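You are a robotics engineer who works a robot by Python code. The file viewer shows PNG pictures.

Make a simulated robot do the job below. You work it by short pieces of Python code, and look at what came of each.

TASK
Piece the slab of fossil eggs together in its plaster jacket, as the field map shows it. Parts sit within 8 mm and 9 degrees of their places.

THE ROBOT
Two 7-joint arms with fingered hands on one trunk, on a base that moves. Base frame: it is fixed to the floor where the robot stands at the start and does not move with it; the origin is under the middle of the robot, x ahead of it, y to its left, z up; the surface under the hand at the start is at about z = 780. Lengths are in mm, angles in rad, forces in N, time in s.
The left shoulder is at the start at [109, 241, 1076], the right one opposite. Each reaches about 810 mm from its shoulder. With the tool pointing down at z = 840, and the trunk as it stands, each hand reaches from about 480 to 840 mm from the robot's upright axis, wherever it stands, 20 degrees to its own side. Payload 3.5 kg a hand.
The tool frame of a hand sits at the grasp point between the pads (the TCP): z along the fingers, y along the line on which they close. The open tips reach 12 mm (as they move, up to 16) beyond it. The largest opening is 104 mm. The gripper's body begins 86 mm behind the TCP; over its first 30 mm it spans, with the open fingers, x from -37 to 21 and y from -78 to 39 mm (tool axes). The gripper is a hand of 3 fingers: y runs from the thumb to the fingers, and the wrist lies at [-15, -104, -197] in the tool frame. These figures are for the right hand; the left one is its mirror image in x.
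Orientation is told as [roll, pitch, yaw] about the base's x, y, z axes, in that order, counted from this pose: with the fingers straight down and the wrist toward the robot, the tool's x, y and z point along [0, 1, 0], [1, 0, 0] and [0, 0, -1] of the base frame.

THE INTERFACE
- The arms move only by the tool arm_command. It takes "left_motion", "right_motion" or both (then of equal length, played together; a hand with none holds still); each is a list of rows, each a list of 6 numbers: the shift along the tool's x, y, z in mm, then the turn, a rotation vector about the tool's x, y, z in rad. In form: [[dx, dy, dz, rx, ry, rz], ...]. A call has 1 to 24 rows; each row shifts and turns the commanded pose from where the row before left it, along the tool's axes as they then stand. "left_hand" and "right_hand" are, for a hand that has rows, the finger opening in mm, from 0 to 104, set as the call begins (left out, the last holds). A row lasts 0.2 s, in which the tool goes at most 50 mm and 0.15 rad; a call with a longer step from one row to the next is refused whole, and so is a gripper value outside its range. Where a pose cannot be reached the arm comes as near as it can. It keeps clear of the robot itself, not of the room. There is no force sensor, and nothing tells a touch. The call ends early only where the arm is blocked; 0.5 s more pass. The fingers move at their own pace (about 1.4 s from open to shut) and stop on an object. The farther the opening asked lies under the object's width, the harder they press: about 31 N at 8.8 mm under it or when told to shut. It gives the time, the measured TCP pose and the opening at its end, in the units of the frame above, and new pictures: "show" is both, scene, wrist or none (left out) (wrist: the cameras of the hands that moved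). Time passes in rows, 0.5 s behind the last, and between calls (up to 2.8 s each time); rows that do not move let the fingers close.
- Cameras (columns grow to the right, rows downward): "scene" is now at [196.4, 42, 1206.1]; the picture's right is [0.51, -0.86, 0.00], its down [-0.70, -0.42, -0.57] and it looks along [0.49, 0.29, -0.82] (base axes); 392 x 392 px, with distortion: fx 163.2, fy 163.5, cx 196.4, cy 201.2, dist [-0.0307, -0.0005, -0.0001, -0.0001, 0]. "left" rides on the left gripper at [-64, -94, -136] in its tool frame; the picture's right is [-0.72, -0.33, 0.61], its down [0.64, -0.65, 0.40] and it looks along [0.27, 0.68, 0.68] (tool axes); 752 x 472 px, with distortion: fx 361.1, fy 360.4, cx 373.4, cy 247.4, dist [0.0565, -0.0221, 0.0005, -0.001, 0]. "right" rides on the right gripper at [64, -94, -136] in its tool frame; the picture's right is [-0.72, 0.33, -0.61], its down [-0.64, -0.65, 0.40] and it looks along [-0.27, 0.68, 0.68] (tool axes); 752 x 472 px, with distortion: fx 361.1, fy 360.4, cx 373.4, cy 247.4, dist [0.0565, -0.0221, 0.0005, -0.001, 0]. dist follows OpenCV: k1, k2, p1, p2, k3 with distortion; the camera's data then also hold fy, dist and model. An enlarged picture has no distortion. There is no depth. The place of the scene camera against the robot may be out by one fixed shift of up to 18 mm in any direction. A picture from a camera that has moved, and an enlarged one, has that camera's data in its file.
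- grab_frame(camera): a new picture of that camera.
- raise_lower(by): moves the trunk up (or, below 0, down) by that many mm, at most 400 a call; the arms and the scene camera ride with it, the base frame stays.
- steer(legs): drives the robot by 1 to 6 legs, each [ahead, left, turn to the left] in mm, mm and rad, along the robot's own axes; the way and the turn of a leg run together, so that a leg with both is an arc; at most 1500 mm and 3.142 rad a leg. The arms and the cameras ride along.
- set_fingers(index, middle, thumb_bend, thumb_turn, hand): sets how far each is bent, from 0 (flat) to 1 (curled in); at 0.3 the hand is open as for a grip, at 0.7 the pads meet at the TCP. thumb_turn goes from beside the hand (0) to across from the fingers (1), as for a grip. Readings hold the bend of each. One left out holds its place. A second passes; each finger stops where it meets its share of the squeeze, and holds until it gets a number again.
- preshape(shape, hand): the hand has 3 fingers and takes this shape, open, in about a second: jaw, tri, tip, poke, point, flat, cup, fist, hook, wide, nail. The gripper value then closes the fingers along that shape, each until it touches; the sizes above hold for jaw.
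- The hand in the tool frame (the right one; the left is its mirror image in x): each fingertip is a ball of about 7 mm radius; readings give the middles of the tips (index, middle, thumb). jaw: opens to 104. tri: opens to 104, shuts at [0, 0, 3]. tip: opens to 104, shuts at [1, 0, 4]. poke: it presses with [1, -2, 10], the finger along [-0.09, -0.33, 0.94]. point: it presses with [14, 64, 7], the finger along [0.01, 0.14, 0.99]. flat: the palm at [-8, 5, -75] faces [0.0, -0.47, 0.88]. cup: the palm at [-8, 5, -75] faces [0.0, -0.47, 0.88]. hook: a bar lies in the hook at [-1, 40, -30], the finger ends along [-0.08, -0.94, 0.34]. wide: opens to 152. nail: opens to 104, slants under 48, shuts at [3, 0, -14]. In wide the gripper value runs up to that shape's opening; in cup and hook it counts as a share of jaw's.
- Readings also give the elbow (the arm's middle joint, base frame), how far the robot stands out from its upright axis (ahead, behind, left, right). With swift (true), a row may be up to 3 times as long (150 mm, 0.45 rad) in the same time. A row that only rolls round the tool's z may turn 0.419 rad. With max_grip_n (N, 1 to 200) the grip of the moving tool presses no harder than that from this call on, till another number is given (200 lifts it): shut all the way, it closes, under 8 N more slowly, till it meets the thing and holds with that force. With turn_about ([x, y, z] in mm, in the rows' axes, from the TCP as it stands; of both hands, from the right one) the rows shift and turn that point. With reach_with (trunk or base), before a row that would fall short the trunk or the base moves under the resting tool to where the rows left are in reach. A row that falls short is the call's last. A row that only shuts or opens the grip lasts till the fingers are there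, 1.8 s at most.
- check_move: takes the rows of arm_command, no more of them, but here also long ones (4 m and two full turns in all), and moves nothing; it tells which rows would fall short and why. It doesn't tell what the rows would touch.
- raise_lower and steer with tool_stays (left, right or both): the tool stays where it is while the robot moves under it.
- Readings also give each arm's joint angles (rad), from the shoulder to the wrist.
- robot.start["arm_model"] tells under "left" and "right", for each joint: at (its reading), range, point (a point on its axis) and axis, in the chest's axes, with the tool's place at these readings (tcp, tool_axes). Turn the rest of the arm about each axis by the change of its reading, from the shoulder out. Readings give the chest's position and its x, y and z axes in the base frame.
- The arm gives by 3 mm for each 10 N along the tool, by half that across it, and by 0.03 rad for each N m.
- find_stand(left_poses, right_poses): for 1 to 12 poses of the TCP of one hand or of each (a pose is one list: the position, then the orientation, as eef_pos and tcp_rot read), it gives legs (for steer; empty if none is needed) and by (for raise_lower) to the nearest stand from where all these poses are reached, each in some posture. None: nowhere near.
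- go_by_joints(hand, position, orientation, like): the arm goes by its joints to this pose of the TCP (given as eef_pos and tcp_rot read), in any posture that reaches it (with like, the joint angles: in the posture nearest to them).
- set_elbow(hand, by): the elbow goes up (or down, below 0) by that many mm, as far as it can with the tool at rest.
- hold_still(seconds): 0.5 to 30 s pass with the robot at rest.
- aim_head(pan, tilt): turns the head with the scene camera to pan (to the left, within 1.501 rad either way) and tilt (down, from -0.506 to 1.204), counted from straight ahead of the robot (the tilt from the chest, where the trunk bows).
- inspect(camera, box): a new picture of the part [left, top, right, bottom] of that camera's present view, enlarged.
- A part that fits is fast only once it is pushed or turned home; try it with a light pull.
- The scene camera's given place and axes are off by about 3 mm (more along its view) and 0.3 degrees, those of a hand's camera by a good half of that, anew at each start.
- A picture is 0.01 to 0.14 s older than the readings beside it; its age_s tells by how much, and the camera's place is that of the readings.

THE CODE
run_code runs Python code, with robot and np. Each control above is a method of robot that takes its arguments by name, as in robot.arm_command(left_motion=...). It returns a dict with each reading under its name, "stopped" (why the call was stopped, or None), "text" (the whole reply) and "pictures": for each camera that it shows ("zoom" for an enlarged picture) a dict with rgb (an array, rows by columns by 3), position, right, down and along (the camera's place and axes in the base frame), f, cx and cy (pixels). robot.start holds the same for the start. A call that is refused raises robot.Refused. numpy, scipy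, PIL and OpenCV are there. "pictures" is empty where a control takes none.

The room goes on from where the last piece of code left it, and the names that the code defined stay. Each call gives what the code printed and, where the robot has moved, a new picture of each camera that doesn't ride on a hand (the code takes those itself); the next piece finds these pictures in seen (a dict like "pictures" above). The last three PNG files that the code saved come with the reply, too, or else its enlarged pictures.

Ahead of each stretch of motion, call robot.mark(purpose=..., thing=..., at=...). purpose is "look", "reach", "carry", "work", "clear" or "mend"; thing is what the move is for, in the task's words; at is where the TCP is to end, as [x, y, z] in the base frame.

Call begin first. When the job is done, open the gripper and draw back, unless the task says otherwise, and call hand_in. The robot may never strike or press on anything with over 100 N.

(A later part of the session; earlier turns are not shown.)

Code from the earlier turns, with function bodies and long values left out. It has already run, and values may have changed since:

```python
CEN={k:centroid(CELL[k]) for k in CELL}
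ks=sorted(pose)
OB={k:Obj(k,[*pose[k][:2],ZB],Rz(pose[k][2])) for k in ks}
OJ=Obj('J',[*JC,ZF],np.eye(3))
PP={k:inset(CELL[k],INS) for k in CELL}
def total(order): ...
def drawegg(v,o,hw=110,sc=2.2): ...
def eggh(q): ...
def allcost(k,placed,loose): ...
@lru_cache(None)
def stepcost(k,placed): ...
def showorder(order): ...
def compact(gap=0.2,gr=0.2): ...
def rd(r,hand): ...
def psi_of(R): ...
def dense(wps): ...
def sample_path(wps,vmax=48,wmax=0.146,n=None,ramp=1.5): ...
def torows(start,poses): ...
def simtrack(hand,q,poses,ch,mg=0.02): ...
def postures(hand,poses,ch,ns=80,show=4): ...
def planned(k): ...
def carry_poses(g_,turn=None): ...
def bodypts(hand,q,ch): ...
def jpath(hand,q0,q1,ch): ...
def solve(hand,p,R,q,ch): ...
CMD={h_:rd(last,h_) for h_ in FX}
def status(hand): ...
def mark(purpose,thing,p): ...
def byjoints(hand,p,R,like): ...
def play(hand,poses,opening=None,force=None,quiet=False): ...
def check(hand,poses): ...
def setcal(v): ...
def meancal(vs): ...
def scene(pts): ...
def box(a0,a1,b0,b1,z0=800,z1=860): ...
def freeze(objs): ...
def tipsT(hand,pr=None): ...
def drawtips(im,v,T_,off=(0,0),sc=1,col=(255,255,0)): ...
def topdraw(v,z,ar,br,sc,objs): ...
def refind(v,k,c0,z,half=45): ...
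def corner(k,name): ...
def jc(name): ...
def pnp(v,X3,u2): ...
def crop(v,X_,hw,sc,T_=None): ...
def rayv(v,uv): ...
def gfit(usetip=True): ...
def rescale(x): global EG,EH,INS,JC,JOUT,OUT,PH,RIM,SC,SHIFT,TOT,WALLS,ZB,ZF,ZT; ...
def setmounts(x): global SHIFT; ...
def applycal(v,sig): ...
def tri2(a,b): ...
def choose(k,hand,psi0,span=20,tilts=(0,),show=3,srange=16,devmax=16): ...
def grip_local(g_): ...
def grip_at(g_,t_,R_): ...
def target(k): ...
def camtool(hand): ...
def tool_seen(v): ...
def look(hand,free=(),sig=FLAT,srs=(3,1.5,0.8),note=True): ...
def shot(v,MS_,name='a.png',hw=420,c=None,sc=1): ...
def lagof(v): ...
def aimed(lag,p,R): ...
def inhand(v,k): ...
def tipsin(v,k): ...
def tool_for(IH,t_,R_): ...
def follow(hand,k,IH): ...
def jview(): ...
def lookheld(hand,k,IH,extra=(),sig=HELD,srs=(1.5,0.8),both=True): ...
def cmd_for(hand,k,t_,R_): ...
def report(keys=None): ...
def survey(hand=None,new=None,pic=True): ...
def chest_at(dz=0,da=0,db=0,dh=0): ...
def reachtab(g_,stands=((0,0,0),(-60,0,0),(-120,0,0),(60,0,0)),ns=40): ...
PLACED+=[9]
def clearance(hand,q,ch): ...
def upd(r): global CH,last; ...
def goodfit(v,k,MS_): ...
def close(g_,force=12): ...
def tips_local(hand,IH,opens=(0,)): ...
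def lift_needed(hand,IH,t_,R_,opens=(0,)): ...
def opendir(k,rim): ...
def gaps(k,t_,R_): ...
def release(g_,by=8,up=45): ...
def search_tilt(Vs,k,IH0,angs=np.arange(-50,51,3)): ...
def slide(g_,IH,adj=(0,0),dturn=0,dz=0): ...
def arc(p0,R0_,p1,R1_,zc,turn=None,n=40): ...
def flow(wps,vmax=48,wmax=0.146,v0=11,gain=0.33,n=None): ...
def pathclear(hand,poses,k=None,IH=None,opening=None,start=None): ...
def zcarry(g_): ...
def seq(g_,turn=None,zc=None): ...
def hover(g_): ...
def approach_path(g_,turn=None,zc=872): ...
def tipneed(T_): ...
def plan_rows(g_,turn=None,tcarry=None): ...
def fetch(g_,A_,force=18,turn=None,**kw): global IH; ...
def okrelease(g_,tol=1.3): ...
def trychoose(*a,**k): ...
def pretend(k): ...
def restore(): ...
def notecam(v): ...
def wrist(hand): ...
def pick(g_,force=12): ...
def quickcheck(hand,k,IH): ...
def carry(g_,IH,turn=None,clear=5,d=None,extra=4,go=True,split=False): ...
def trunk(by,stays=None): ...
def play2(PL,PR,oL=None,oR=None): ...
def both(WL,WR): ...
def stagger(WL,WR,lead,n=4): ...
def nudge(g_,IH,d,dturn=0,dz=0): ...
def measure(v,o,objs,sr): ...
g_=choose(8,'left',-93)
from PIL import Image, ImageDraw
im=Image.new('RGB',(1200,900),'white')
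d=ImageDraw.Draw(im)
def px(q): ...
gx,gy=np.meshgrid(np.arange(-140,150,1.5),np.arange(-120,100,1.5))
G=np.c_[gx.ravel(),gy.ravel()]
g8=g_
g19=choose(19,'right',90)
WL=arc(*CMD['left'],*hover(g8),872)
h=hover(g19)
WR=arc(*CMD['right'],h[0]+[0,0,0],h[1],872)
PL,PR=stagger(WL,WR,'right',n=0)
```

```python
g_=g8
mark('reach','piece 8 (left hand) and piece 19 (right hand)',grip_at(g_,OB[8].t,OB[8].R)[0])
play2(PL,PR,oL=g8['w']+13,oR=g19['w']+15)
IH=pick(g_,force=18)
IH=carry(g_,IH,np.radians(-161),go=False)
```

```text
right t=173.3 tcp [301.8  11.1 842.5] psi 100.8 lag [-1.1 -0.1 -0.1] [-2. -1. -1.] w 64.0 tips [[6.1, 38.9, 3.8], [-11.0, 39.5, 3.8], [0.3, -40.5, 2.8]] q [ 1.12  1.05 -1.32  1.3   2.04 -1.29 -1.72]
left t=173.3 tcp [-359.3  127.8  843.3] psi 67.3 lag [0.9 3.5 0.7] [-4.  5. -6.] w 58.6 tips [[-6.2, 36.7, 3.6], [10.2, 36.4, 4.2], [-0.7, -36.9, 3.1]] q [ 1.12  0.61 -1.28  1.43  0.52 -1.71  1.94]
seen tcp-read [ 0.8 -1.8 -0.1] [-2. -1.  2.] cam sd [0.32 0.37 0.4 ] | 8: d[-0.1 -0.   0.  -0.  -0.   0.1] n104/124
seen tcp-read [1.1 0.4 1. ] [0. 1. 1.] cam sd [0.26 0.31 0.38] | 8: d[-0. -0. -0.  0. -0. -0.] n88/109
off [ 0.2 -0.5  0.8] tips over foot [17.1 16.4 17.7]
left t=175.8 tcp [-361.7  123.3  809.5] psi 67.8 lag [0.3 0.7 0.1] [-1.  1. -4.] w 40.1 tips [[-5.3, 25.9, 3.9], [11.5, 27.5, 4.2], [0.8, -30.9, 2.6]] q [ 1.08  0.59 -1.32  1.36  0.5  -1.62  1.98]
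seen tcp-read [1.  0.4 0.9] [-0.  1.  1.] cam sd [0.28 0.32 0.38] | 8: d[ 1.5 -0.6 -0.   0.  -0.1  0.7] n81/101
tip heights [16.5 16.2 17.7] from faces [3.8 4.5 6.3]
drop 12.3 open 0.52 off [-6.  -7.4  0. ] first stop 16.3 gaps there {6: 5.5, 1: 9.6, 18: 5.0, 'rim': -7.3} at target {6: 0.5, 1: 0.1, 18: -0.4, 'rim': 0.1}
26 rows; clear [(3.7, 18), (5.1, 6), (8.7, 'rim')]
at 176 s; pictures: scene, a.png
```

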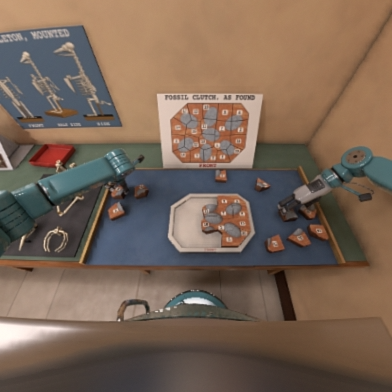

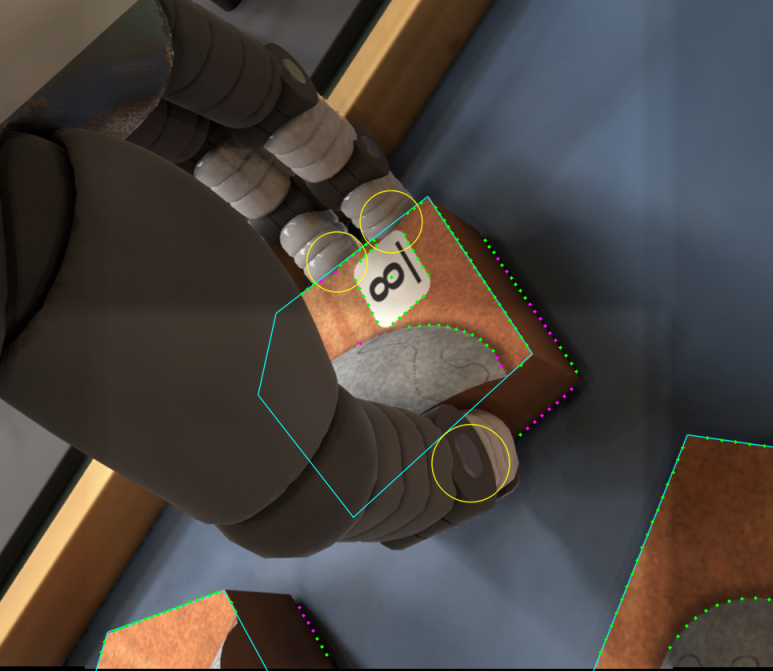

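```python
IH=carry(g_,IH,np.radians(-161))
```

```text
drop 12.3 open 0.52 off [-6.  -7.4  0. ] first stop 16.3 gaps there {6: 5.5, 1: 9.6, 18: 5.0, 'rim': -7.3} at target {6: 0.5, 1: 0.1, 18: -0.4, 'rim': 0.1}
26 rows; clear [(3.7, 18), (5.1, 6), (8.7, 'rim')]
after lift: slip [ 0.3  0.1 -0.4  0.9 -1.   0. ] n 99 True
left t=182.0 tcp [   9.8 -102.3  839.8] psi -94.4 lag [-1.  -1.1 -0.5] [-0.  4. -3.] w 39.1 tips [[-6.5, 24.7, 3.9], [11.5, 26.6, 3.8], [-1.0, -29.9, 3.5]] q [ 1.37  0.32 -1.84  1.85  1.2  -0.67 -0.04]
held 8: slip [-0.5 -0.6 -0.3 -1.3  0.5 -0.2] n71/82 n58/70 sd [0.17 0.16 0.2 ] [0.35 0.34 0.17] | from target [-7.2 -8.7 16. ] [-1.3  0.8 -0.4] cam sd [0.08 0.08 0.14]
   nb 6 moved [-0.  -0.1  0.5] n [9, 17]
   nb 1 moved [ 0.  -0.5  0. ] n [0, 11]
   nb 18 moved [-0.   0.2 -0.4] n [29, 0]
gaps {6: 6.3, 1: 11.0, 18: 6.2, 'rim': -8.8}
at 182 s; pictures: scene, a.png, b.png
```

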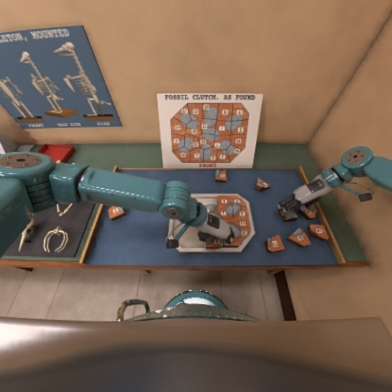

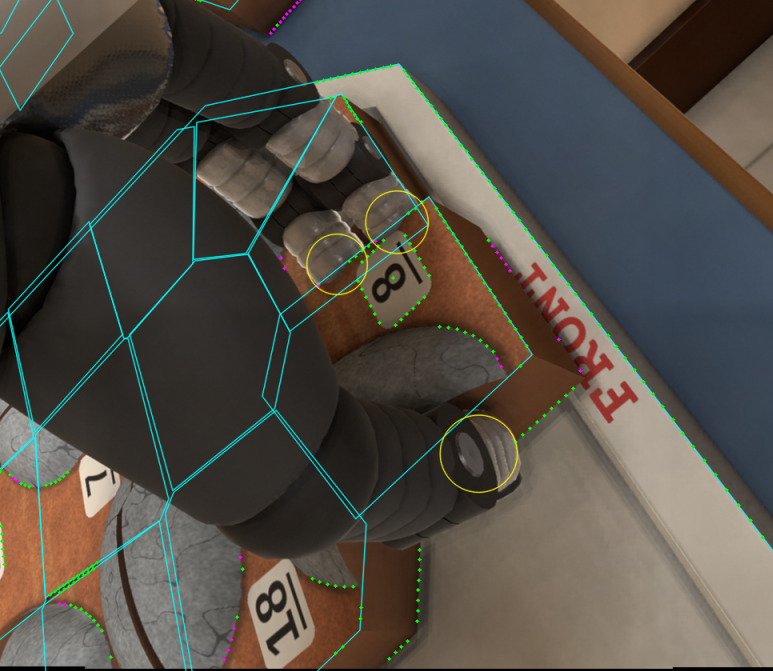

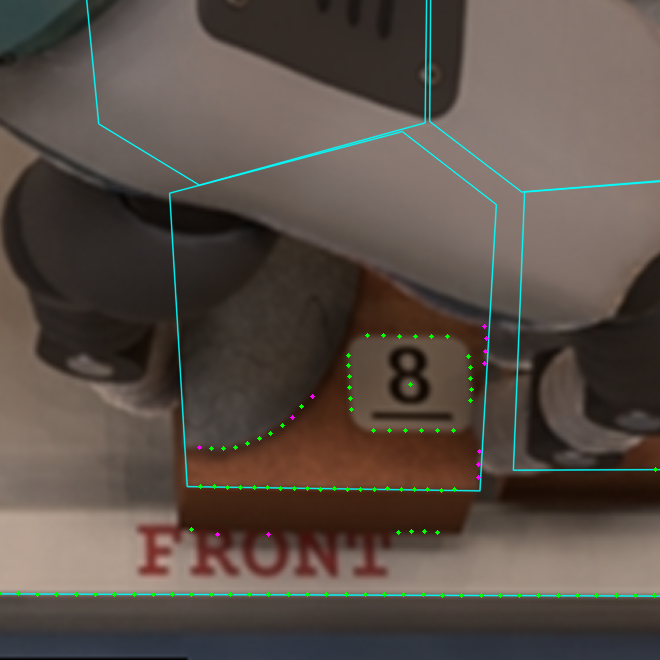

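```python
ADJ=np.array([-0.5,0.5]); IH=slide(g_,IH,adj=ADJ); print(okrelease(g_))
```

```text
release height 11.9
left t=183.3 tcp [ 16.5 -93.6 837.2] psi -93.9 lag [-0.7 -1.2  1.1] [ 1.  2. -3.] w 39.6 tips [[-6.5, 24.7, 3.9], [11.5, 26.6, 3.8], [-1.0, -29.9, 3.5]] q [ 1.36  0.3  -1.84  1.82  1.17 -0.65 -0.04]
held 8: slip [-0.2 -0.1  0.2 -0.2  0.1  0.4] n87/91 n75/81 sd [0.17 0.14 0.18] [0.29 0.37 0.18] | from target [-0.2  0.5 12.4] [-0.2 -0.1  0.4] cam sd [0.07 0.08 0.13]
   nb 6 moved [ 0.2  0.2 -0.6] n [31, 26]
   nb 1 moved [0. 0. 0.] n [0, 0]
   nb 18 moved [ 0.1  0.6 -0.5] n [23, 0]
gaps {6: 0.7, 1: -0.6, 18: -0.5, 'rim': 0.5} fingers clear by 1.3
None
at 183 s; pictures: scene, a.png, b.png
```

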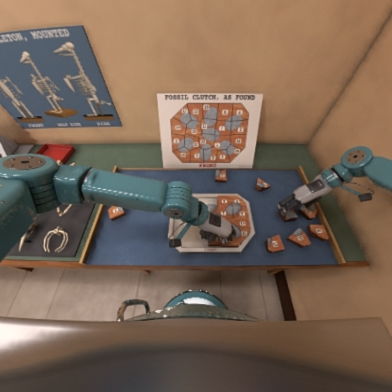

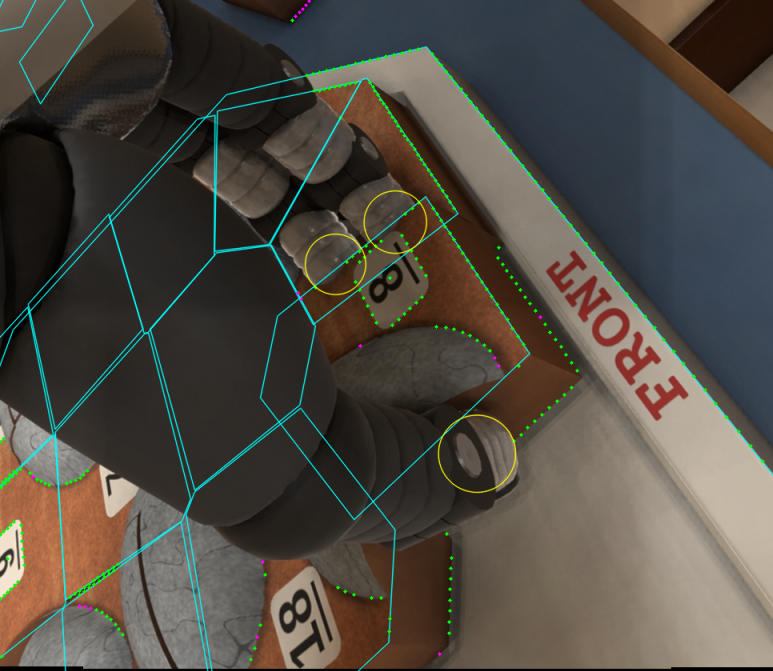

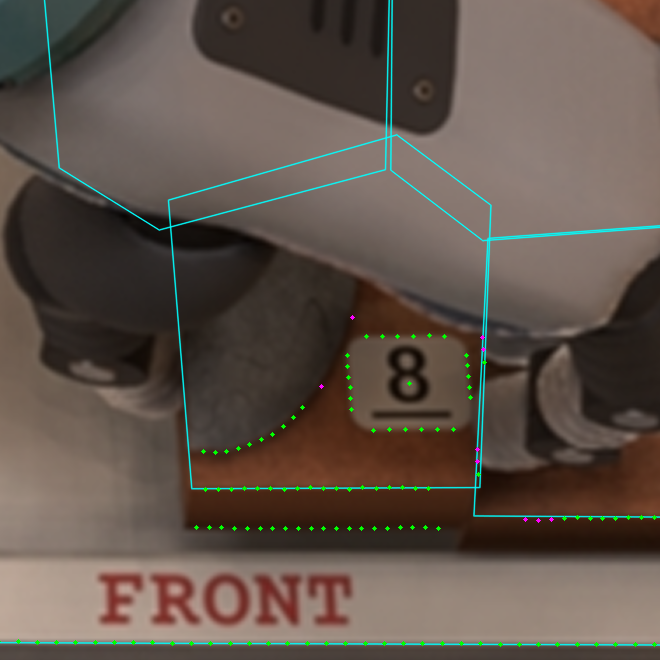

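```python
Vs,MS_=release(g_,by=5)
g5=choose(5,'left',12); reachtab(g5)
g5b=trychoose(5,'left',-168)
g5c=trychoose(5,'left',-90)
```

```text
20:(0.2,-0.3,-0.7°) 6:(0.4,-0.3,-0.2°) 1:(-0.5,-0.1,-0.6°) 7:(-0.8,-0.1,-1.3°) 9:(-1.0,-0.1,-0.4°) 11:(-1.1,1.1,0.4°) 15:(-0.8,0.2,0.6°) 18:(-0.6,0.2,-0.9°) 2:(0.4,-0.3,0.6°) 4:(-0.7,0.2,-0.7°) 8:(0.4,0.4,-0.1°)
free fit of 8 [-0.2  0.3  0.5] [-0.   1.5  0.3] sd [0.18 0.15 0.22] [66, 113]
gaps {6: 0.4, 1: -0.3, 18: 0.0, 'rim': 0.5}
k5 left psi 11.5 pick 42 s 0 dev [ 12.  12. -12.] mg 7.1 w 52.4 tilt 0 zf 15.6 zt 15.6 drop 0.0 room 17.3 cost 4.1
k5 left psi 13.0 pick 44 s -1 dev [ 11.  11. -13.] mg 7.0 w 52.9 tilt 0 zf 15.6 zt 15.6 drop 0.0 room 17.3 cost 4.2
k5 left psi 11.5 pick 42 s 1 dev [ 12.  12. -12.] mg 8.1 w 52.0 tilt 0 zf 15.6 zt 15.6 drop 0.0 room 16.8 cost 4.2
  turn -31 stand (0, 0, 0)  rows(136): True 0.02 rows(-224): False 0.02 | any: 10 ok, best 0.02 [0.75, 0.91, -1.05, 2.06, 0.35, -1.68, 1.69] j4min 1.94
  turn -31 stand (-60, 0, 0)  rows(136): False 0.02 rows(-224): False 0.02 | any: none
  turn -31 stand (-120, 0, 0)  rows(136): False 0.02 rows(-224): False 0.02 | any: none
  turn -31 stand (60, 0, 0)  rows(136): True 0.15 rows(-224): False 0.02 | any: 11 ok, best 0.24 [1.17, 0.86, -1.78, 1.84, 0.47, -1.38, 2.05] j4min 1.70
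k5 left psi -168.5 pick -138 s -3 dev [-12. -12.  12.] mg 11.3 w 52.2 tilt 0 zf 15.6 zt 15.6 drop 0.0 room 22.1 cost 4.0
k5 left psi -168.5 pick -138 s -2 dev [-12. -12.  12.] mg 10.2 w 52.6 tilt 0 zf 15.6 zt 15.6 drop 0.0 room 22.7 cost 4.0
k5 left psi -168.5 pick -138 s -4 dev [-12. -12.  12.] mg 12.3 w 51.8 tilt 0 zf 15.6 zt 15.6 drop 0.0 room 21.5 cost 4.1
k5 left psi -90.5 pick -60 s -5 dev [ 3.  3. -3.] mg 13.7 w 51.9 tilt 0 zf 16.3 zt 16.3 drop 25.9 room 19.1 cost 13.4
k5 left psi -90.5 pick -60 s -6 dev [ 3.  3. -3.] mg 12.7 w 52.0 tilt 0 zf 16.3 zt 16.3 drop 25.8 room 19.5 cost 13.4
k5 left psi -90.5 pick -60 s -4 dev [ 3.  3. -3.] mg 14.7 w 51.8 tilt 0 zf 16.3 zt 16.3 drop 26.0 room 18.6 cost 13.4
at 186 s; pictures: scene, b.png, a.png
```

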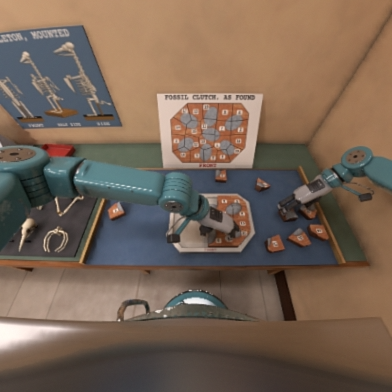

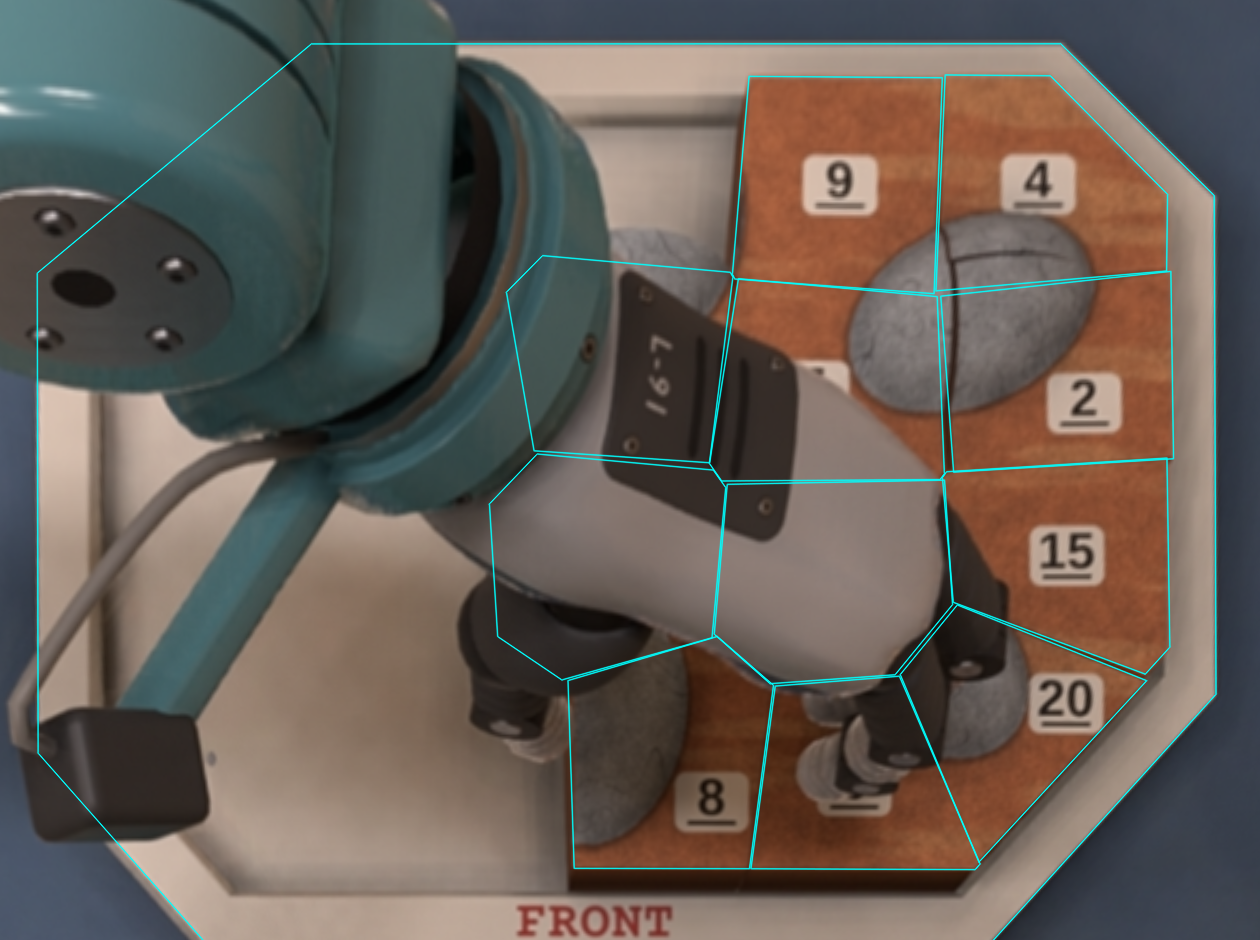

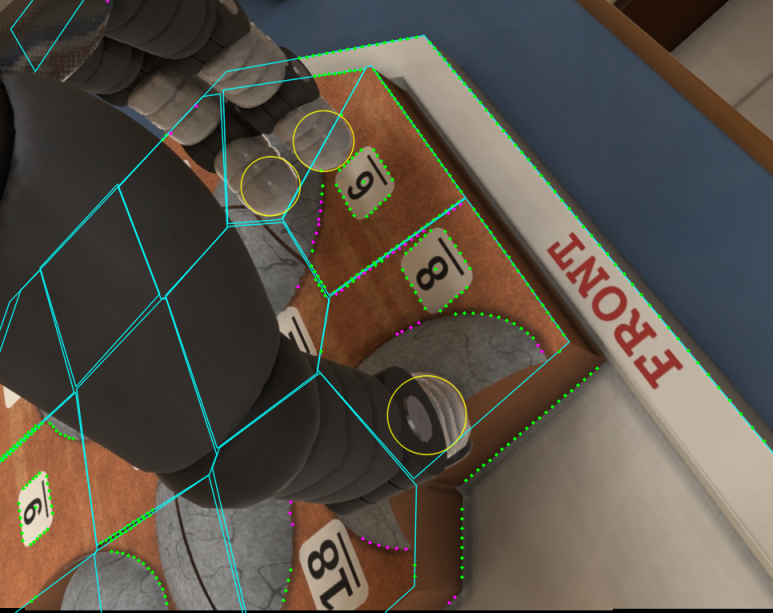

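```python
reachtab(g5b,stands=((0,0,0),(60,0,0),(-60,0,0)))
for gg in (g5,g5b):
    try: A_=plan_rows(gg)
    except Exception as e: print(e)
keepP=list(PLACED); keepO={k:(OB[k].t.copy(),OB[k].R.copy()) for k in ks}
pretend(5)
for ps_ in(-90,-24,156,90):
    gg=trychoose(12,'left',ps_,show=1)
    if gg: reachtab(gg,stands=((0,0,0),(60,0,0)))
restore()
```

```text
turn -31 stand (0, 0, 0)  rows(-44): True 0.47 | any: 15 ok, best 0.42 [1.58, 0.73, -2.03, 1.12, -0.83, 1.42, 0.91] j4min 0.99
  turn -31 stand (60, 0, 0)  rows(-44): True 0.23 | any: 20 ok, best 0.25 [1.31, 0.54, -1.92, 0.72, -0.86, 1.49, 0.74] j4min 0.29
  turn -31 stand (-60, 0, 0)  rows(-44): True 0.41 | any: 8 ok, best 0.41 [1.56, 0.91, -1.64, 1.37, 2.1, -1.59, -2.0] j4min 1.29
19 rows: every row is in reach [(14.7, 5), (21.6, 8), (22.2, 'wall')]
 my model [ True] [0.02] {'table': -52.0, 'board': 196.0, 'back': 378.0, 'wall': 467.0}
11 rows: every row is in reach [(16.8, 5), (21.6, 8), (24.6, 'wall')]
 my model [ True] [0.47] {'table': -52.0, 'board': 193.0, 'back': 307.0, 'wall': 475.0}
k12 left psi -89.0 pick 25 s 0 dev [ 3.  3. -4.] mg 6.9 w 52.8 tilt 0 zf 16.3 zt 16.3 drop 12.0 room 100.9 cost 2.7
  turn -114 stand (0, 0, 0)  rows(118): True 0.47 rows(-242): False 0.02 | any: 6 ok, best 0.52 [1.21, 0.7, -1.49, 1.71, 0.53, -1.37, 1.58] j4min 1.61
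  turn -114 stand (60, 0, 0)  rows(118): True 0.66 rows(-242): False 0.02 | any: 13 ok, best 0.67 [0.69, 0.46, -0.88, 1.46, 0.17, -1.32, 1.18] j4min 1.32
k12 left psi -23.0 pick 91 s 1 dev [ 10.  10. -11.] mg 7.3 w 50.6 tilt 0 zf 13.5 zt 13.5 drop 0.0 room 89.8 cost 3.9
  turn -114 stand (0, 0, 0)  rows(-176): False 0.02 rows(184): True 0.02 | any: 5 ok, best 0.17 [1.64, 0.22, -2.15, 1.15, 1.4, -1.55, 2.57] j4min 1.02
  turn -114 stand (60, 0, 0)  rows(-176): False 0.02 rows(184): True 0.13 | any: 5 ok, best 0.29 [1.18, 0.14, -1.56, 0.77, 0.81, -1.65, 2.32] j4min 0.41
k12 left psi 155.5 pick -91 s -8 dev [-10. -10.  12.] mg 4.1 w 48.8 tilt 0 zf 16.3 zt 16.3 drop 7.0 room 92.1 cost 6.7
  turn -114 stand (0, 0, 0)  rows(3): True 0.23 | any: 24 ok, best 0.08 [1.67, 0.57, -2.26, 1.05, 2.76, -0.91, -1.71] j4min 0.90
  turn -114 stand (60, 0, 0)  rows(3): False 0.02 | any: none
k12 left psi 91.0 pick -155 s -5 dev [-4. -4.  3.] mg 7.9 w 52.4 tilt 0 zf 16.3 zt 16.3 drop 12.0 room 106.2 cost 2.7
  turn -114 stand (0, 0, 0)  rows(-62): False 0.02 | any: none
  turn -114 stand (60, 0, 0)  rows(-62): False 0.02 | any: none
at 186 s; pictures: scene
```

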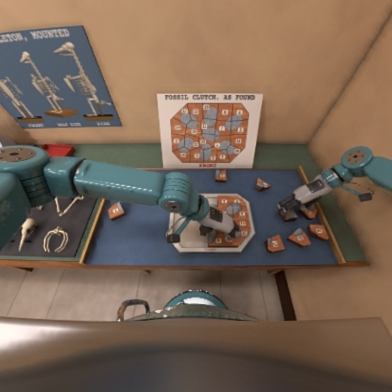

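```python
g5=g5b; A_=plan_rows(g5)
mark('reach','piece 5',grip_at(g5,OB[5].t,OB[5].R)[0]); play('left',A_,opening=g5['w']+15)
g_=choose(19,'right',90,show=1)
mark('reach','piece 19',grip_at(g_,OB[19].t,OB[19].R)[0])
IH=pick(g_,force=18)
IH=carry(g_,IH,go=False)
```

```text
11 rows: every row is in reach [(16.8, 5), (21.6, 8), (24.6, 'wall')]
 my model [ True] [0.47] {'table': -52.0, 'board': 193.0, 'back': 307.0, 'wall': 475.0}
left t=188.4 tcp [-355.3   25.5  843. ] psi -138.1 lag [0.  1.  0.4] [-0.  1. -6.] w 65.6 tips [[-5.6, 40.3, 4.4], [11.4, 40.7, 3.5], [-0.2, -41.0, 2.9]] q [ 1.39  0.74 -1.68  1.08  2.08 -1.54 -2.18]
k19 right psi 89.5 pick 101 s 2 dev [ 4.  4. -4.] mg 13.4 w 49.7 tilt 0 zf 16.3 zt 16.3 drop 12.0 room 12.7 cost 2.5
seen tcp-read [0.  0.8 0.5] [ 1. -1. -1.] cam sd [0.04 0.07 0.05] | 19: d[ 0.2 -0.1 -0.  -0.  -0.  -0. ] n84/85
seen tcp-read [-0.1 -0.3 -0.6] [ 1.  0. -0.] cam sd [0.04 0.06 0.05] | 19: d[ 0.   0.1 -0.   0.  -0.  -0.2] n57/57
off [-0.7 -1.1 -0.3] tips over foot [15.8 15.8 16.9]
right t=191.0 tcp [303.   10.2 810.1] psi 100.8 lag [-1.2 -0.2  0.4] [-3. -3. -3.] w 44.2 tips [[5.9, 27.6, 4.5], [-10.9, 28.9, 4.0], [0.7, -30.7, 2.2]] q [ 1.08  1.01 -1.36  1.22  2.06 -1.24 -1.79]
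seen tcp-read [-0.2 -0.3 -0.5] [ 1. -1. -0.] cam sd [0.04 0.06 0.05] | 19: d[ 1.4  0.3 -0.  -0.  -0.  -0.2] n47/49
tip heights [15.1 15.6 17.5] from faces [4.7 5.  4.6]
drop 11.7 open 0.69 off [-4.6  5.7  0. ] first stop 17.0 gaps there {7: 8.2, 9: 4.3, 11: 4.4, 'rim': -3.1} at target {7: 0.9, 9: -0.4, 11: -0.8, 'rim': 2.6}
13 rows; clear [(1.8, 9), (4.3, 11), (6.7, 7)]
Traceback (most recent call last):
  File "code111", line 6, in <module>
    IH=carry(g_,IH,go=False)
  File "code85", line 18, in carry
    if pc[0][0]<2.8: raise RuntimeError('path too near')
                     ^^^^^^^^^^^^^^^^^^^^^^^^^^^^^^^^^^^
RuntimeError: path too near
at 191 s; pictures: scene, a.png
```

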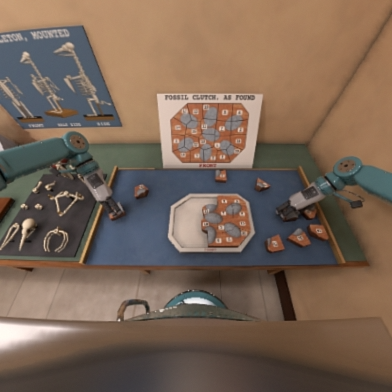

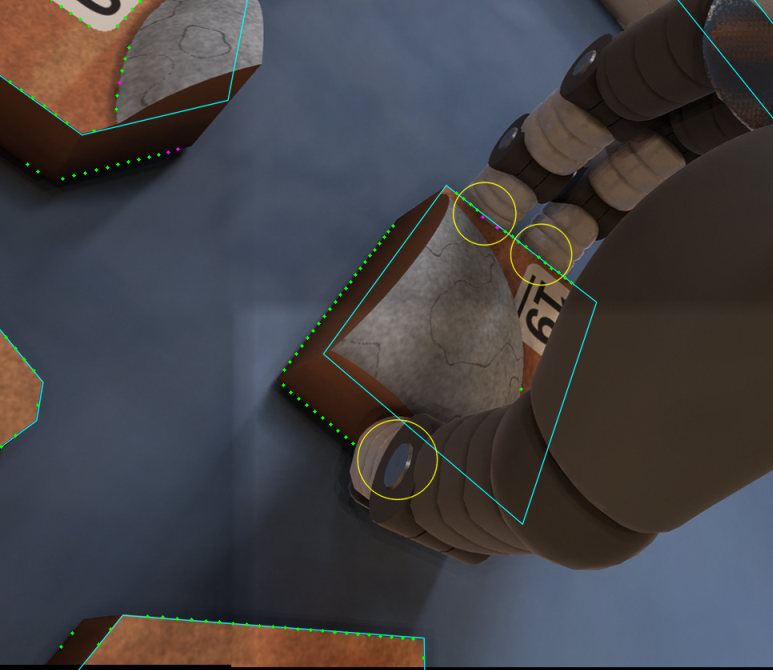

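```python
IH=carry(g_,IH,clear=6,extra=6)
```

```text
drop 11.7 open 0.69 off [-5.5  6.8  0. ] first stop 18.4 gaps there {7: 9.7, 9: 5.3, 11: 5.5, 'rim': -4.2} at target {7: 0.9, 9: -0.4, 11: -0.8, 'rim': 2.6}
13 rows; clear [(3.0, 9), (5.3, 11), (7.8, 7)]
right t=194.1 tcp [  4.1  65.8 841.1] psi 90.1 lag [ 0.3 -0.1 -0.6] [2. 5. 5.] w 42.5 tips [[5.0, 27.5, 4.4], [-10.9, 28.9, 4.0], [0.7, -30.7, 2.2]] q [ 1.24  0.48 -1.47  1.34  1.71 -0.92 -0.9 ]
held 19: slip [-0.   0.3 -0.8 -1.1  0.  -0.5] n44/46 n72/96 sd [0.11 0.11 0.15] [0.36 0.32 0.21] | from target [-6.3  7.1 17.6] [-1.   0.3 -0.2] cam sd [0.05 0.09 0.09]
   nb 11 moved [-0.  -0.1 -0.1] n [76, 68]
   nb 9 moved [ 0.1 -0.1 -0.8] n [22, 49]
gaps {7: 10.4, 9: 5.9, 11: 5.8, 'rim': -4.6}
at 194 s; pictures: scene, a.png, b.png
```

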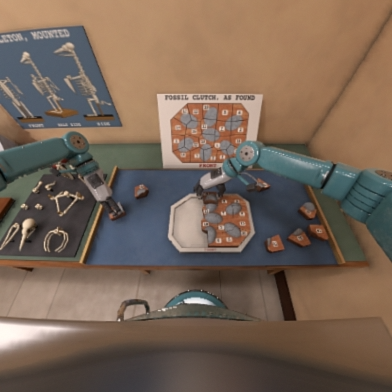

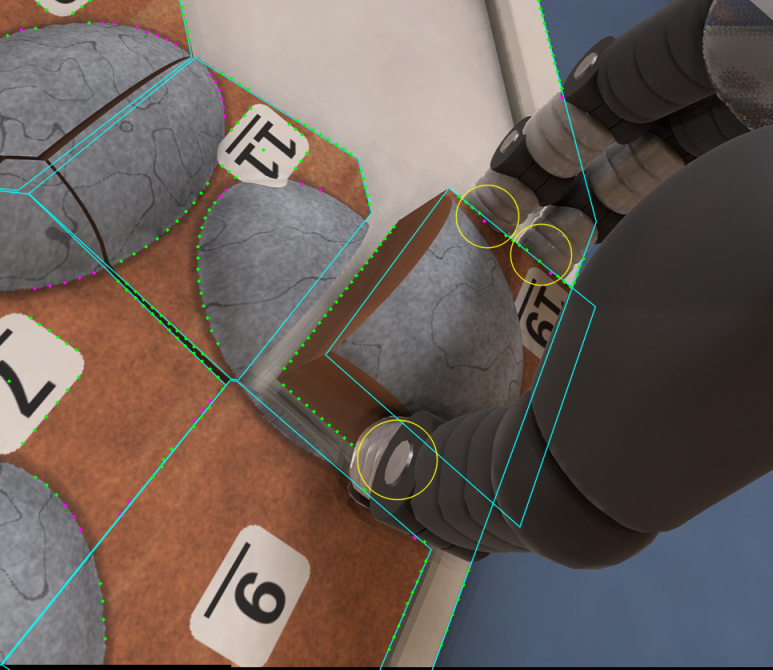

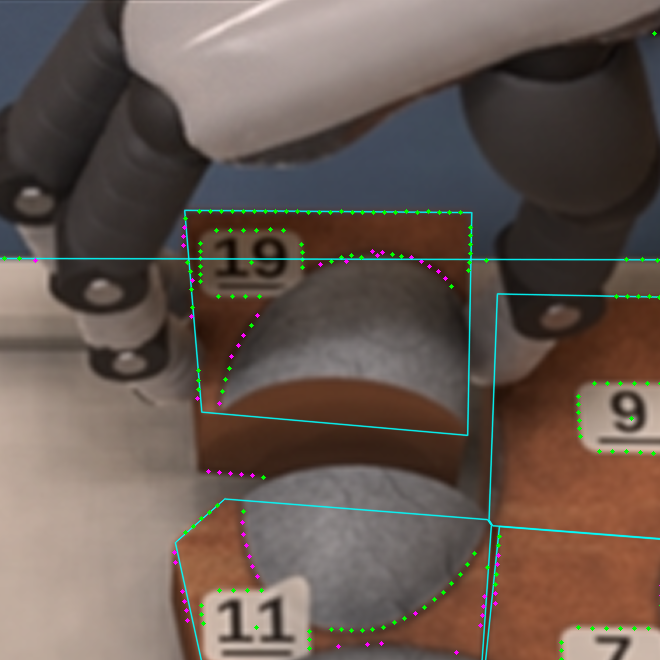

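```python
ADJ=np.array([-0.6,0.5]); IH=slide(g_,IH,adj=ADJ); print(okrelease(g_))
```

```text
release height 10.9
right t=195.4 tcp [  9.9  58.3 835.5] psi 89.9 lag [ 0.4 -0.6  0.5] [-2. -4. -1.] w 41.7 tips [[5.0, 27.5, 4.4], [-10.9, 28.9, 4.0], [-1.2, -31.0, 1.8]] q [ 1.23  0.5  -1.48  1.39  1.67 -0.89 -0.87]
held 19: slip [-0.2  0.5 -0.1 -0.  -0.1  0.8] n12/14 n73/91 sd [0.11 0.13 0.17] [0.4  0.35 0.23] | from target [-0.3  0.8 11.7] [-0.1 -0.6  0.6] cam sd [0.04 0.09 0.08]
   nb 11 moved [-0.  0. -0.] n [76, 69]
   nb 9 moved [0.9 0.1 0.8] n [23, 17]
gaps {7: 1.8, 9: 0.2, 11: 0.2, 'rim': 1.5} fingers clear by 2.5
None
at 195 s; pictures: scene, a.png, b.png
```

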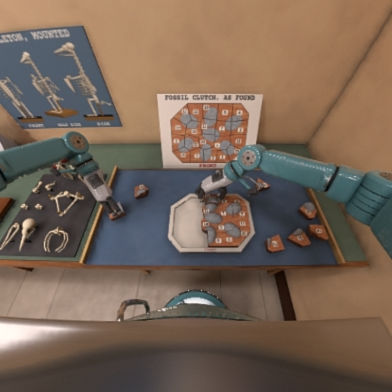

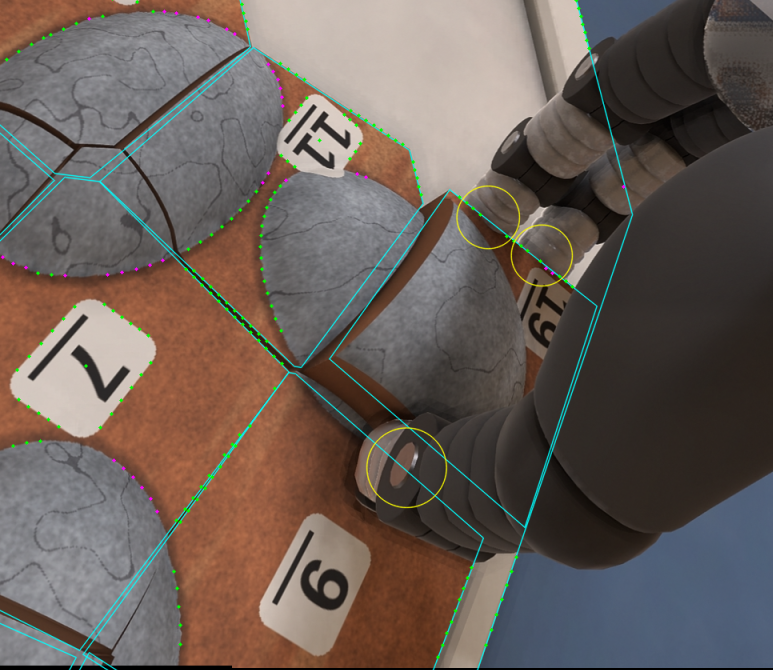

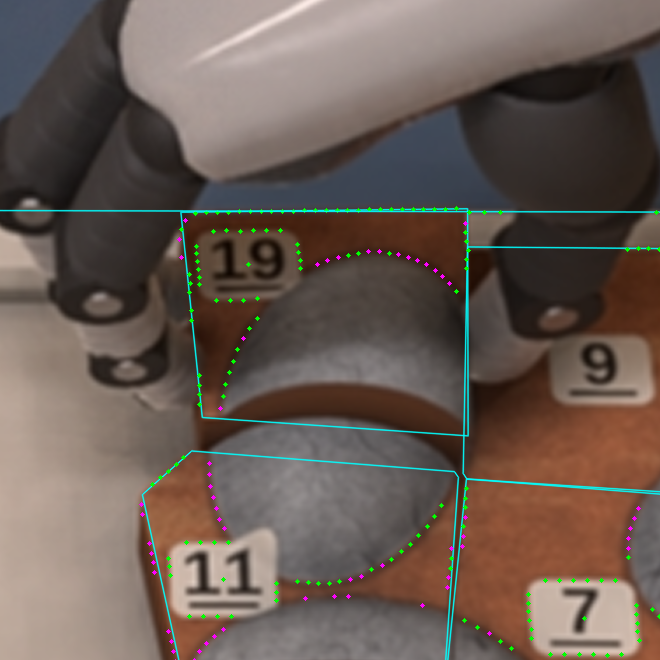

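```python
Vs,MS_=release(g_,by=5)
keepP=list(PLACED); keepO={k:(OB[k].t.copy(),OB[k].R.copy()) for k in ks}
pretend(5); pretend(12)
g16=choose(16,'right',96,show=2); reachtab(g16,stands=((0,0,0),(60,0,0)))
g10=choose(10,'right',15,show=2); reachtab(g10,stands=((0,0,0),(60,0,0),(60,-60,0),(0,0,-60)))
restore()
```

```text
20:(0.3,-0.3,-0.5°) 6:(0.3,-0.4,-0.2°) 1:(-0.2,0.0,-0.3°) 7:(-0.9,-0.1,-1.0°) 9:(-0.3,-0.1,-0.1°) 11:(-1.2,1.0,0.4°) 15:(-0.8,0.1,0.8°) 18:(-1.2,0.5,-0.4°) 2:(0.3,-0.2,0.6°) 4:(-0.8,0.1,-0.4°) 8:(0.4,0.4,-0.0°) 19:(-0.6,1.6,-0.7°)
free fit of 19 [-0.8  1.7 -0.1] [-0.   0.3 -0.5] sd [0.12 0.14 0.17] [90, 57]
gaps {7: 2.5, 9: 0.5, 11: 0.4, 'rim': 0.7}
k16 right psi 95.5 pick 51 s 0 dev [-11. -11.   4.] mg 6.1 w 53.4 tilt 0 zf 16.3 zt 16.3 drop 12.0 room 6.1 cost 5.4
k16 right psi 97.0 pick 52 s 0 dev [-12. -12.   2.] mg 6.4 w 53.5 tilt 0 zf 16.3 zt 16.3 drop 12.0 room 5.5 cost 5.7
  turn 45 stand (0, 0, 0)  rows(-39): True 0.69 | any: 26 ok, best 0.70 [0.91, 1.32, -1.17, 1.43, 2.06, -0.81, -1.13] j4min 1.32
  turn 45 stand (60, 0, 0)  rows(-39): True 0.65 | any: 26 ok, best 0.71 [0.67, 1.1, -0.94, 1.17, 1.96, -0.87, -1.25] j4min 1.00
k10 right psi 14.5 pick 30 s 6 dev [  6.   6. -15.] mg 6.9 w 53.5 tilt 0 zf 15.6 zt 15.6 drop 0.0 room 38.3 cost 4.3
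k10 right psi 16.0 pick 32 s 6 dev [  4.   4. -16.] mg 7.7 w 53.6 tilt 0 zf 15.6 zt 15.6 drop 0.0 room 37.4 cost 4.5
  turn -16 stand (0, 0, 0)  rows(-60): False 0.02 | any: 2 ok, best 0.02 [-0.18, 1.75, -0.52, 2.18, -2.57, 0.22, -2.37] j4min 2.01
  turn -16 stand (60, 0, 0)  rows(-60): True 0.23 | any: 8 ok, best 0.23 [0.4, 1.46, -1.12, 1.97, 0.85, -0.3, 0.33] j4min 1.79
  turn -16 stand (60, -60, 0)  rows(-60): True 0.23 | any: 11 ok, best 0.23 [0.5, 1.52, -1.25, 1.82, 1.66, -0.19, -0.48] j4min 1.69
  turn -16 stand (0, 0, -60)  rows(-60): True 0.21 | any: 17 ok, best 0.21 [0.36, 1.47, -0.78, 2.01, 1.19, -0.5, 0.07] j4min 1.85
at 198 s; pictures: scene, b.png, a.png
```

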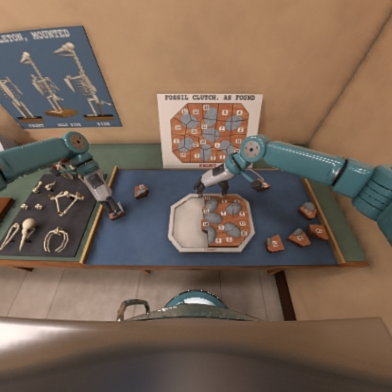

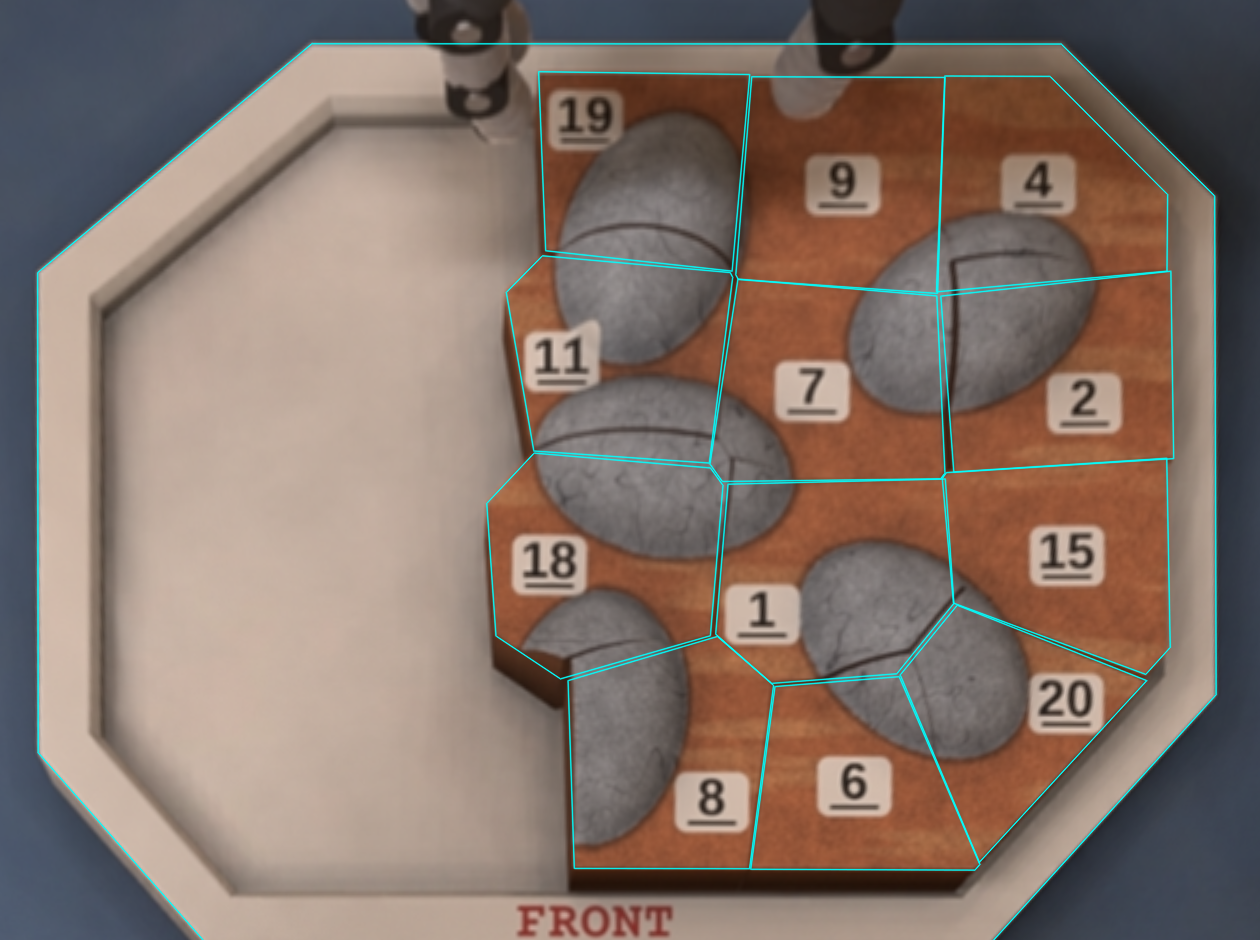

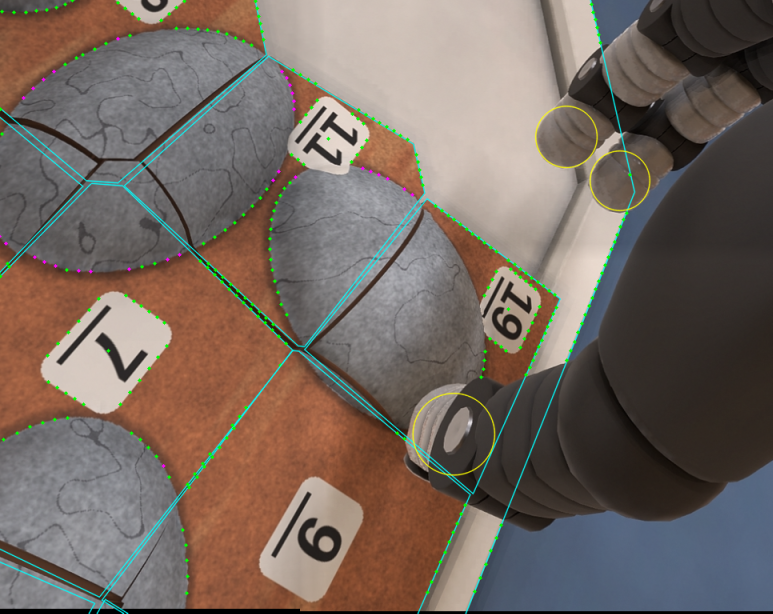

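```python
keepP=list(PLACED); keepO={k:(OB[k].t.copy(),OB[k].R.copy()) for k in ks}
try:
    pretend(5); pretend(12)
    print('--10 before 3')
    for h_,ps_ in(('right',135),('right',-165),('right',-45)):
        gg=trychoose(10,h_,ps_,show=1)
        if gg: reachtab(gg,stands=((0,0,0),(60,0,0)))
    pretend(10)
    print('--3 after 10')
    for h_,ps_ in(('left',-171),('right',-171),('left',9),('right',9)):
        gg=trychoose(3,h_,ps_,show=1)
        if gg: reachtab(gg,stands=((0,0,0),(-60,0,0),(-120,0,0),(0,0,60),(-60,0,60)))
finally: restore()
```

```text
--10 before 3
k10 right psi 137.5 pick 153 s 6 dev [-6. -6.  8.] mg 3.4 w 50.9 tilt 0 zf 16.3 zt 16.3 drop 18.1 room 19.0 cost 11.0
  turn -16 stand (0, 0, 0)  rows(63): True 0.36 | any: 21 ok, best 0.49 [1.49, 1.11, -1.87, 1.57, -1.15, 1.52, 0.82] j4min 1.46
  turn -16 stand (60, 0, 0)  rows(63): True 0.43 | any: 20 ok, best 0.54 [1.38, 0.93, -2.01, 1.31, -1.07, 1.39, 0.67] j4min 1.16
k10 right psi -167.0 pick -151 s 4 dev [-13. -13.   7.] mg 5.2 w 56.1 tilt 0 zf 15.6 zt 15.6 drop 0.0 room 43.0 cost 5.4
  turn -16 stand (0, 0, 0)  rows(119): True 0.11 rows(-241): False 0.02 | any: 15 ok, best 0.24 [1.52, 0.98, -1.92, 1.77, -1.56, 1.73, 0.32] j4min 1.06
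  turn -16 stand (60, 0, 0)  rows(119): True 0.04 rows(-241): False 0.02 | any: 11 ok, best 0.13 [1.21, 0.87, -1.75, 1.53, -1.69, 1.71, 0.22] j4min 0.63
k10 right psi -41.0 pick -25 s 5 dev [ 7.  7. -8.] mg 4.3 w 48.7 tilt 0 zf 16.3 zt 16.3 drop 26.0 room 20.1 cost 16.5
  turn -16 stand (0, 0, 0)  rows(-115): False 0.02 rows(245): False 0.02 | any: none
  turn -16 stand (60, 0, 0)  rows(-115): True 0.02 rows(245): False 0.02 | any: none
--3 after 10
k3 left psi -174.5 pick 5 s -10 dev [ 15.  15. -10.] mg 6.6 w 54.0 tilt 0 zf 16.3 zt 16.3 drop 16.5 room 53.7 cost 10.7
  turn -180 stand (0, 0, 0)  rows(143): False 0.02 rows(-217): False 0.02 | any: none
  turn -180 stand (-60, 0, 0)  rows(143): False 0.02 rows(-217): False 0.02 | any: none
  turn -180 stand (-120, 0, 0)  rows(143): True 0.03 rows(-217): False 0.02 | any: none
  turn -180 stand (0, 0, 60)  rows(143): False 0.02 rows(-217): False 0.02 | any: none
  turn -180 stand (-60, 0, 60)  rows(143): True 0.11 rows(-217): False 0.02 | any: 24 ok, best 0.09 [1.27, -0.29, -1.24, 1.0, 0.32, -1.48, 1.25] j4min 0.90
  turn 180 stand (0, 0, 0)  rows(143): False 0.02 rows(-217): False 0.02 | any: none
  turn 180 stand (-60, 0, 0)  rows(143): False 0.02 rows(-217): False 0.02 | any: none
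  turn 180 stand (-120, 0, 0)  rows(143): False 0.02 rows(-217): False 0.02 | any: none
  turn 180 stand (0, 0, 60)  rows(143): False 0.02 rows(-217): False 0.02 | any: none
  turn 180 stand (-60, 0, 60)  rows(143): False 0.02 rows(-217): False 0.02 | any: 2 ok, best 0.02 [1.42, -0.26, -1.5, 1.0, -2.55, 1.4, -1.74] j4min 0.90
k3 right psi -173.0 pick 7 s -6 dev [ 13.  13. -12.] mg 6.6 w 53.4 tilt 0 zf 16.3 zt 16.3 drop 16.5 room 54.0 cost 10.4
  turn -180 stand (0, 0, 0)  rows(-83): False 0.02 | any: none
  turn -180 stand (-60, 0, 0)  rows(-83): False 0.02 | any: 4 ok, best 0.05 [2.05, 0.26, -2.47, 1.47, -2.0, 0.55, -1.63] j4min 0.85
  turn -180 stand (-120, 0, 0)  rows(-83): False 0.02 | any: 5 ok, best 0.05 [2.29, 0.3, -2.47, 1.64, -1.9, 0.59, -1.67] j4min 1.06
  turn -180 stand (0, 0, 60)  rows(-83): False 0.02 | any: 8 ok, best 0.10 [1.87, 0.28, -2.47, 1.57, -2.35, 0.62, -1.33] j4min 1.01
  turn -180 stand (-60, 0, 60)  rows(-83): False 0.02 | any: 10 ok, best 0.19 [2.05, 0.4, -2.36, 1.77, -2.26, 0.75, -1.44] j4min 1.23
  turn 180 stand (0, 0, 0)  rows(-83): True 0.09 | any: 23 ok, best 0.09 [1.23, 0.4, -1.37, 1.24, 0.68, -0.98, 0.89] j4min 0.62
  turn 180 stand (-60, 0, 0)  rows(-83): True 0.18 | any: 12 ok, best 0.22 [1.64, 0.49, -1.77, 1.47, 0.9, -0.96, 1.14] j4min 0.99
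  turn 180 stand (-120, 0, 0)  rows(-83): True 0.14 | any: 10 ok, best 0.28 [2.09, 0.47, -2.13, 1.64, 1.12, -0.85, 1.32] j4min 1.20
  turn 180 stand (0, 0, 60)  rows(-83): True 0.25 | any: 19 ok, best 0.26 [1.09, 0.52, -1.28, 1.57, 0.54, -1.15, 0.99] j4min 1.09
  turn 180 stand (-60, 0, 60)  rows(-83): True 0.30 | any: 11 ok, best 0.31 [1.44, 0.61, -1.52, 1.77, 0.71, -1.2, 1.18] j4min 1.32
k3 left psi 5.5 pick -175 s 1 dev [-10. -10.  15.] mg 5.3 w 51.1 tilt 0 zf 16.3 zt 16.3 drop 14.7 room 53.5 cost 9.1
  turn -180 stand (0, 0, 0)  rows(-37): False 0.02 | any: none
  turn -180 stand (-60, 0, 0)  rows(-37): False 0.02 | any: none
  turn -180 stand (-120, 0, 0)  rows(-37): False 0.02 | any: none
  turn -180 stand (0, 0, 60)  rows(-37): False 0.02 | any: none
  turn -180 stand (-60, 0, 60)  rows(-37): False 0.02 | any: none
  turn 180 stand (0, 0, 0)  rows(-37): False 0.02 | any: none
  turn 180 stand (-60, 0, 0)  rows(-37): False 0.02 | any: none
  turn 180 stand (-120, 0, 0)  rows(-37): False 0.02 | any: none
  turn 180 stand (0, 0, 60)  rows(-37): False 0.02 | any: none
  turn 180 stand (-60, 0, 60)  rows(-37): False 0.02 | any: none
k3 right psi 5.5 pick -175 s 4 dev [-10. -10.  15.] mg 7.3 w 51.5 tilt 0 zf 16.3 zt 16.3 drop 12.0 room 53.7 cost 5.8
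  turn -180 stand (0, 0, 0)  rows(95): False 0.02 | any: none
  turn -180 stand (-60, 0, 0)  rows(95): False 0.02 | any: none
  turn -180 stand (-120, 0, 0)  rows(95): False 0.02 | any: none
  turn -180 stand (0, 0, 60)  rows(95): False 0.02 | any: none
  turn -180 stand (-60, 0, 60)  rows(95): False 0.02 | any: none
  turn 180 stand (0, 0, 0)  rows(95): False 0.02 | any: none
  turn 180 stand (-60, 0, 0)  rows(95): False 0.02 | any: none
  turn 180 stand (-120, 0, 0)  rows(95): False 0.02 | any: none
  turn 180 stand (0, 0, 60)  rows(95): False 0.02 | any: none
  turn 180 stand (-60, 0, 60)  rows(95): False 0.02 | any: none
at 198 s; pictures: none, as the robot has not moved
```

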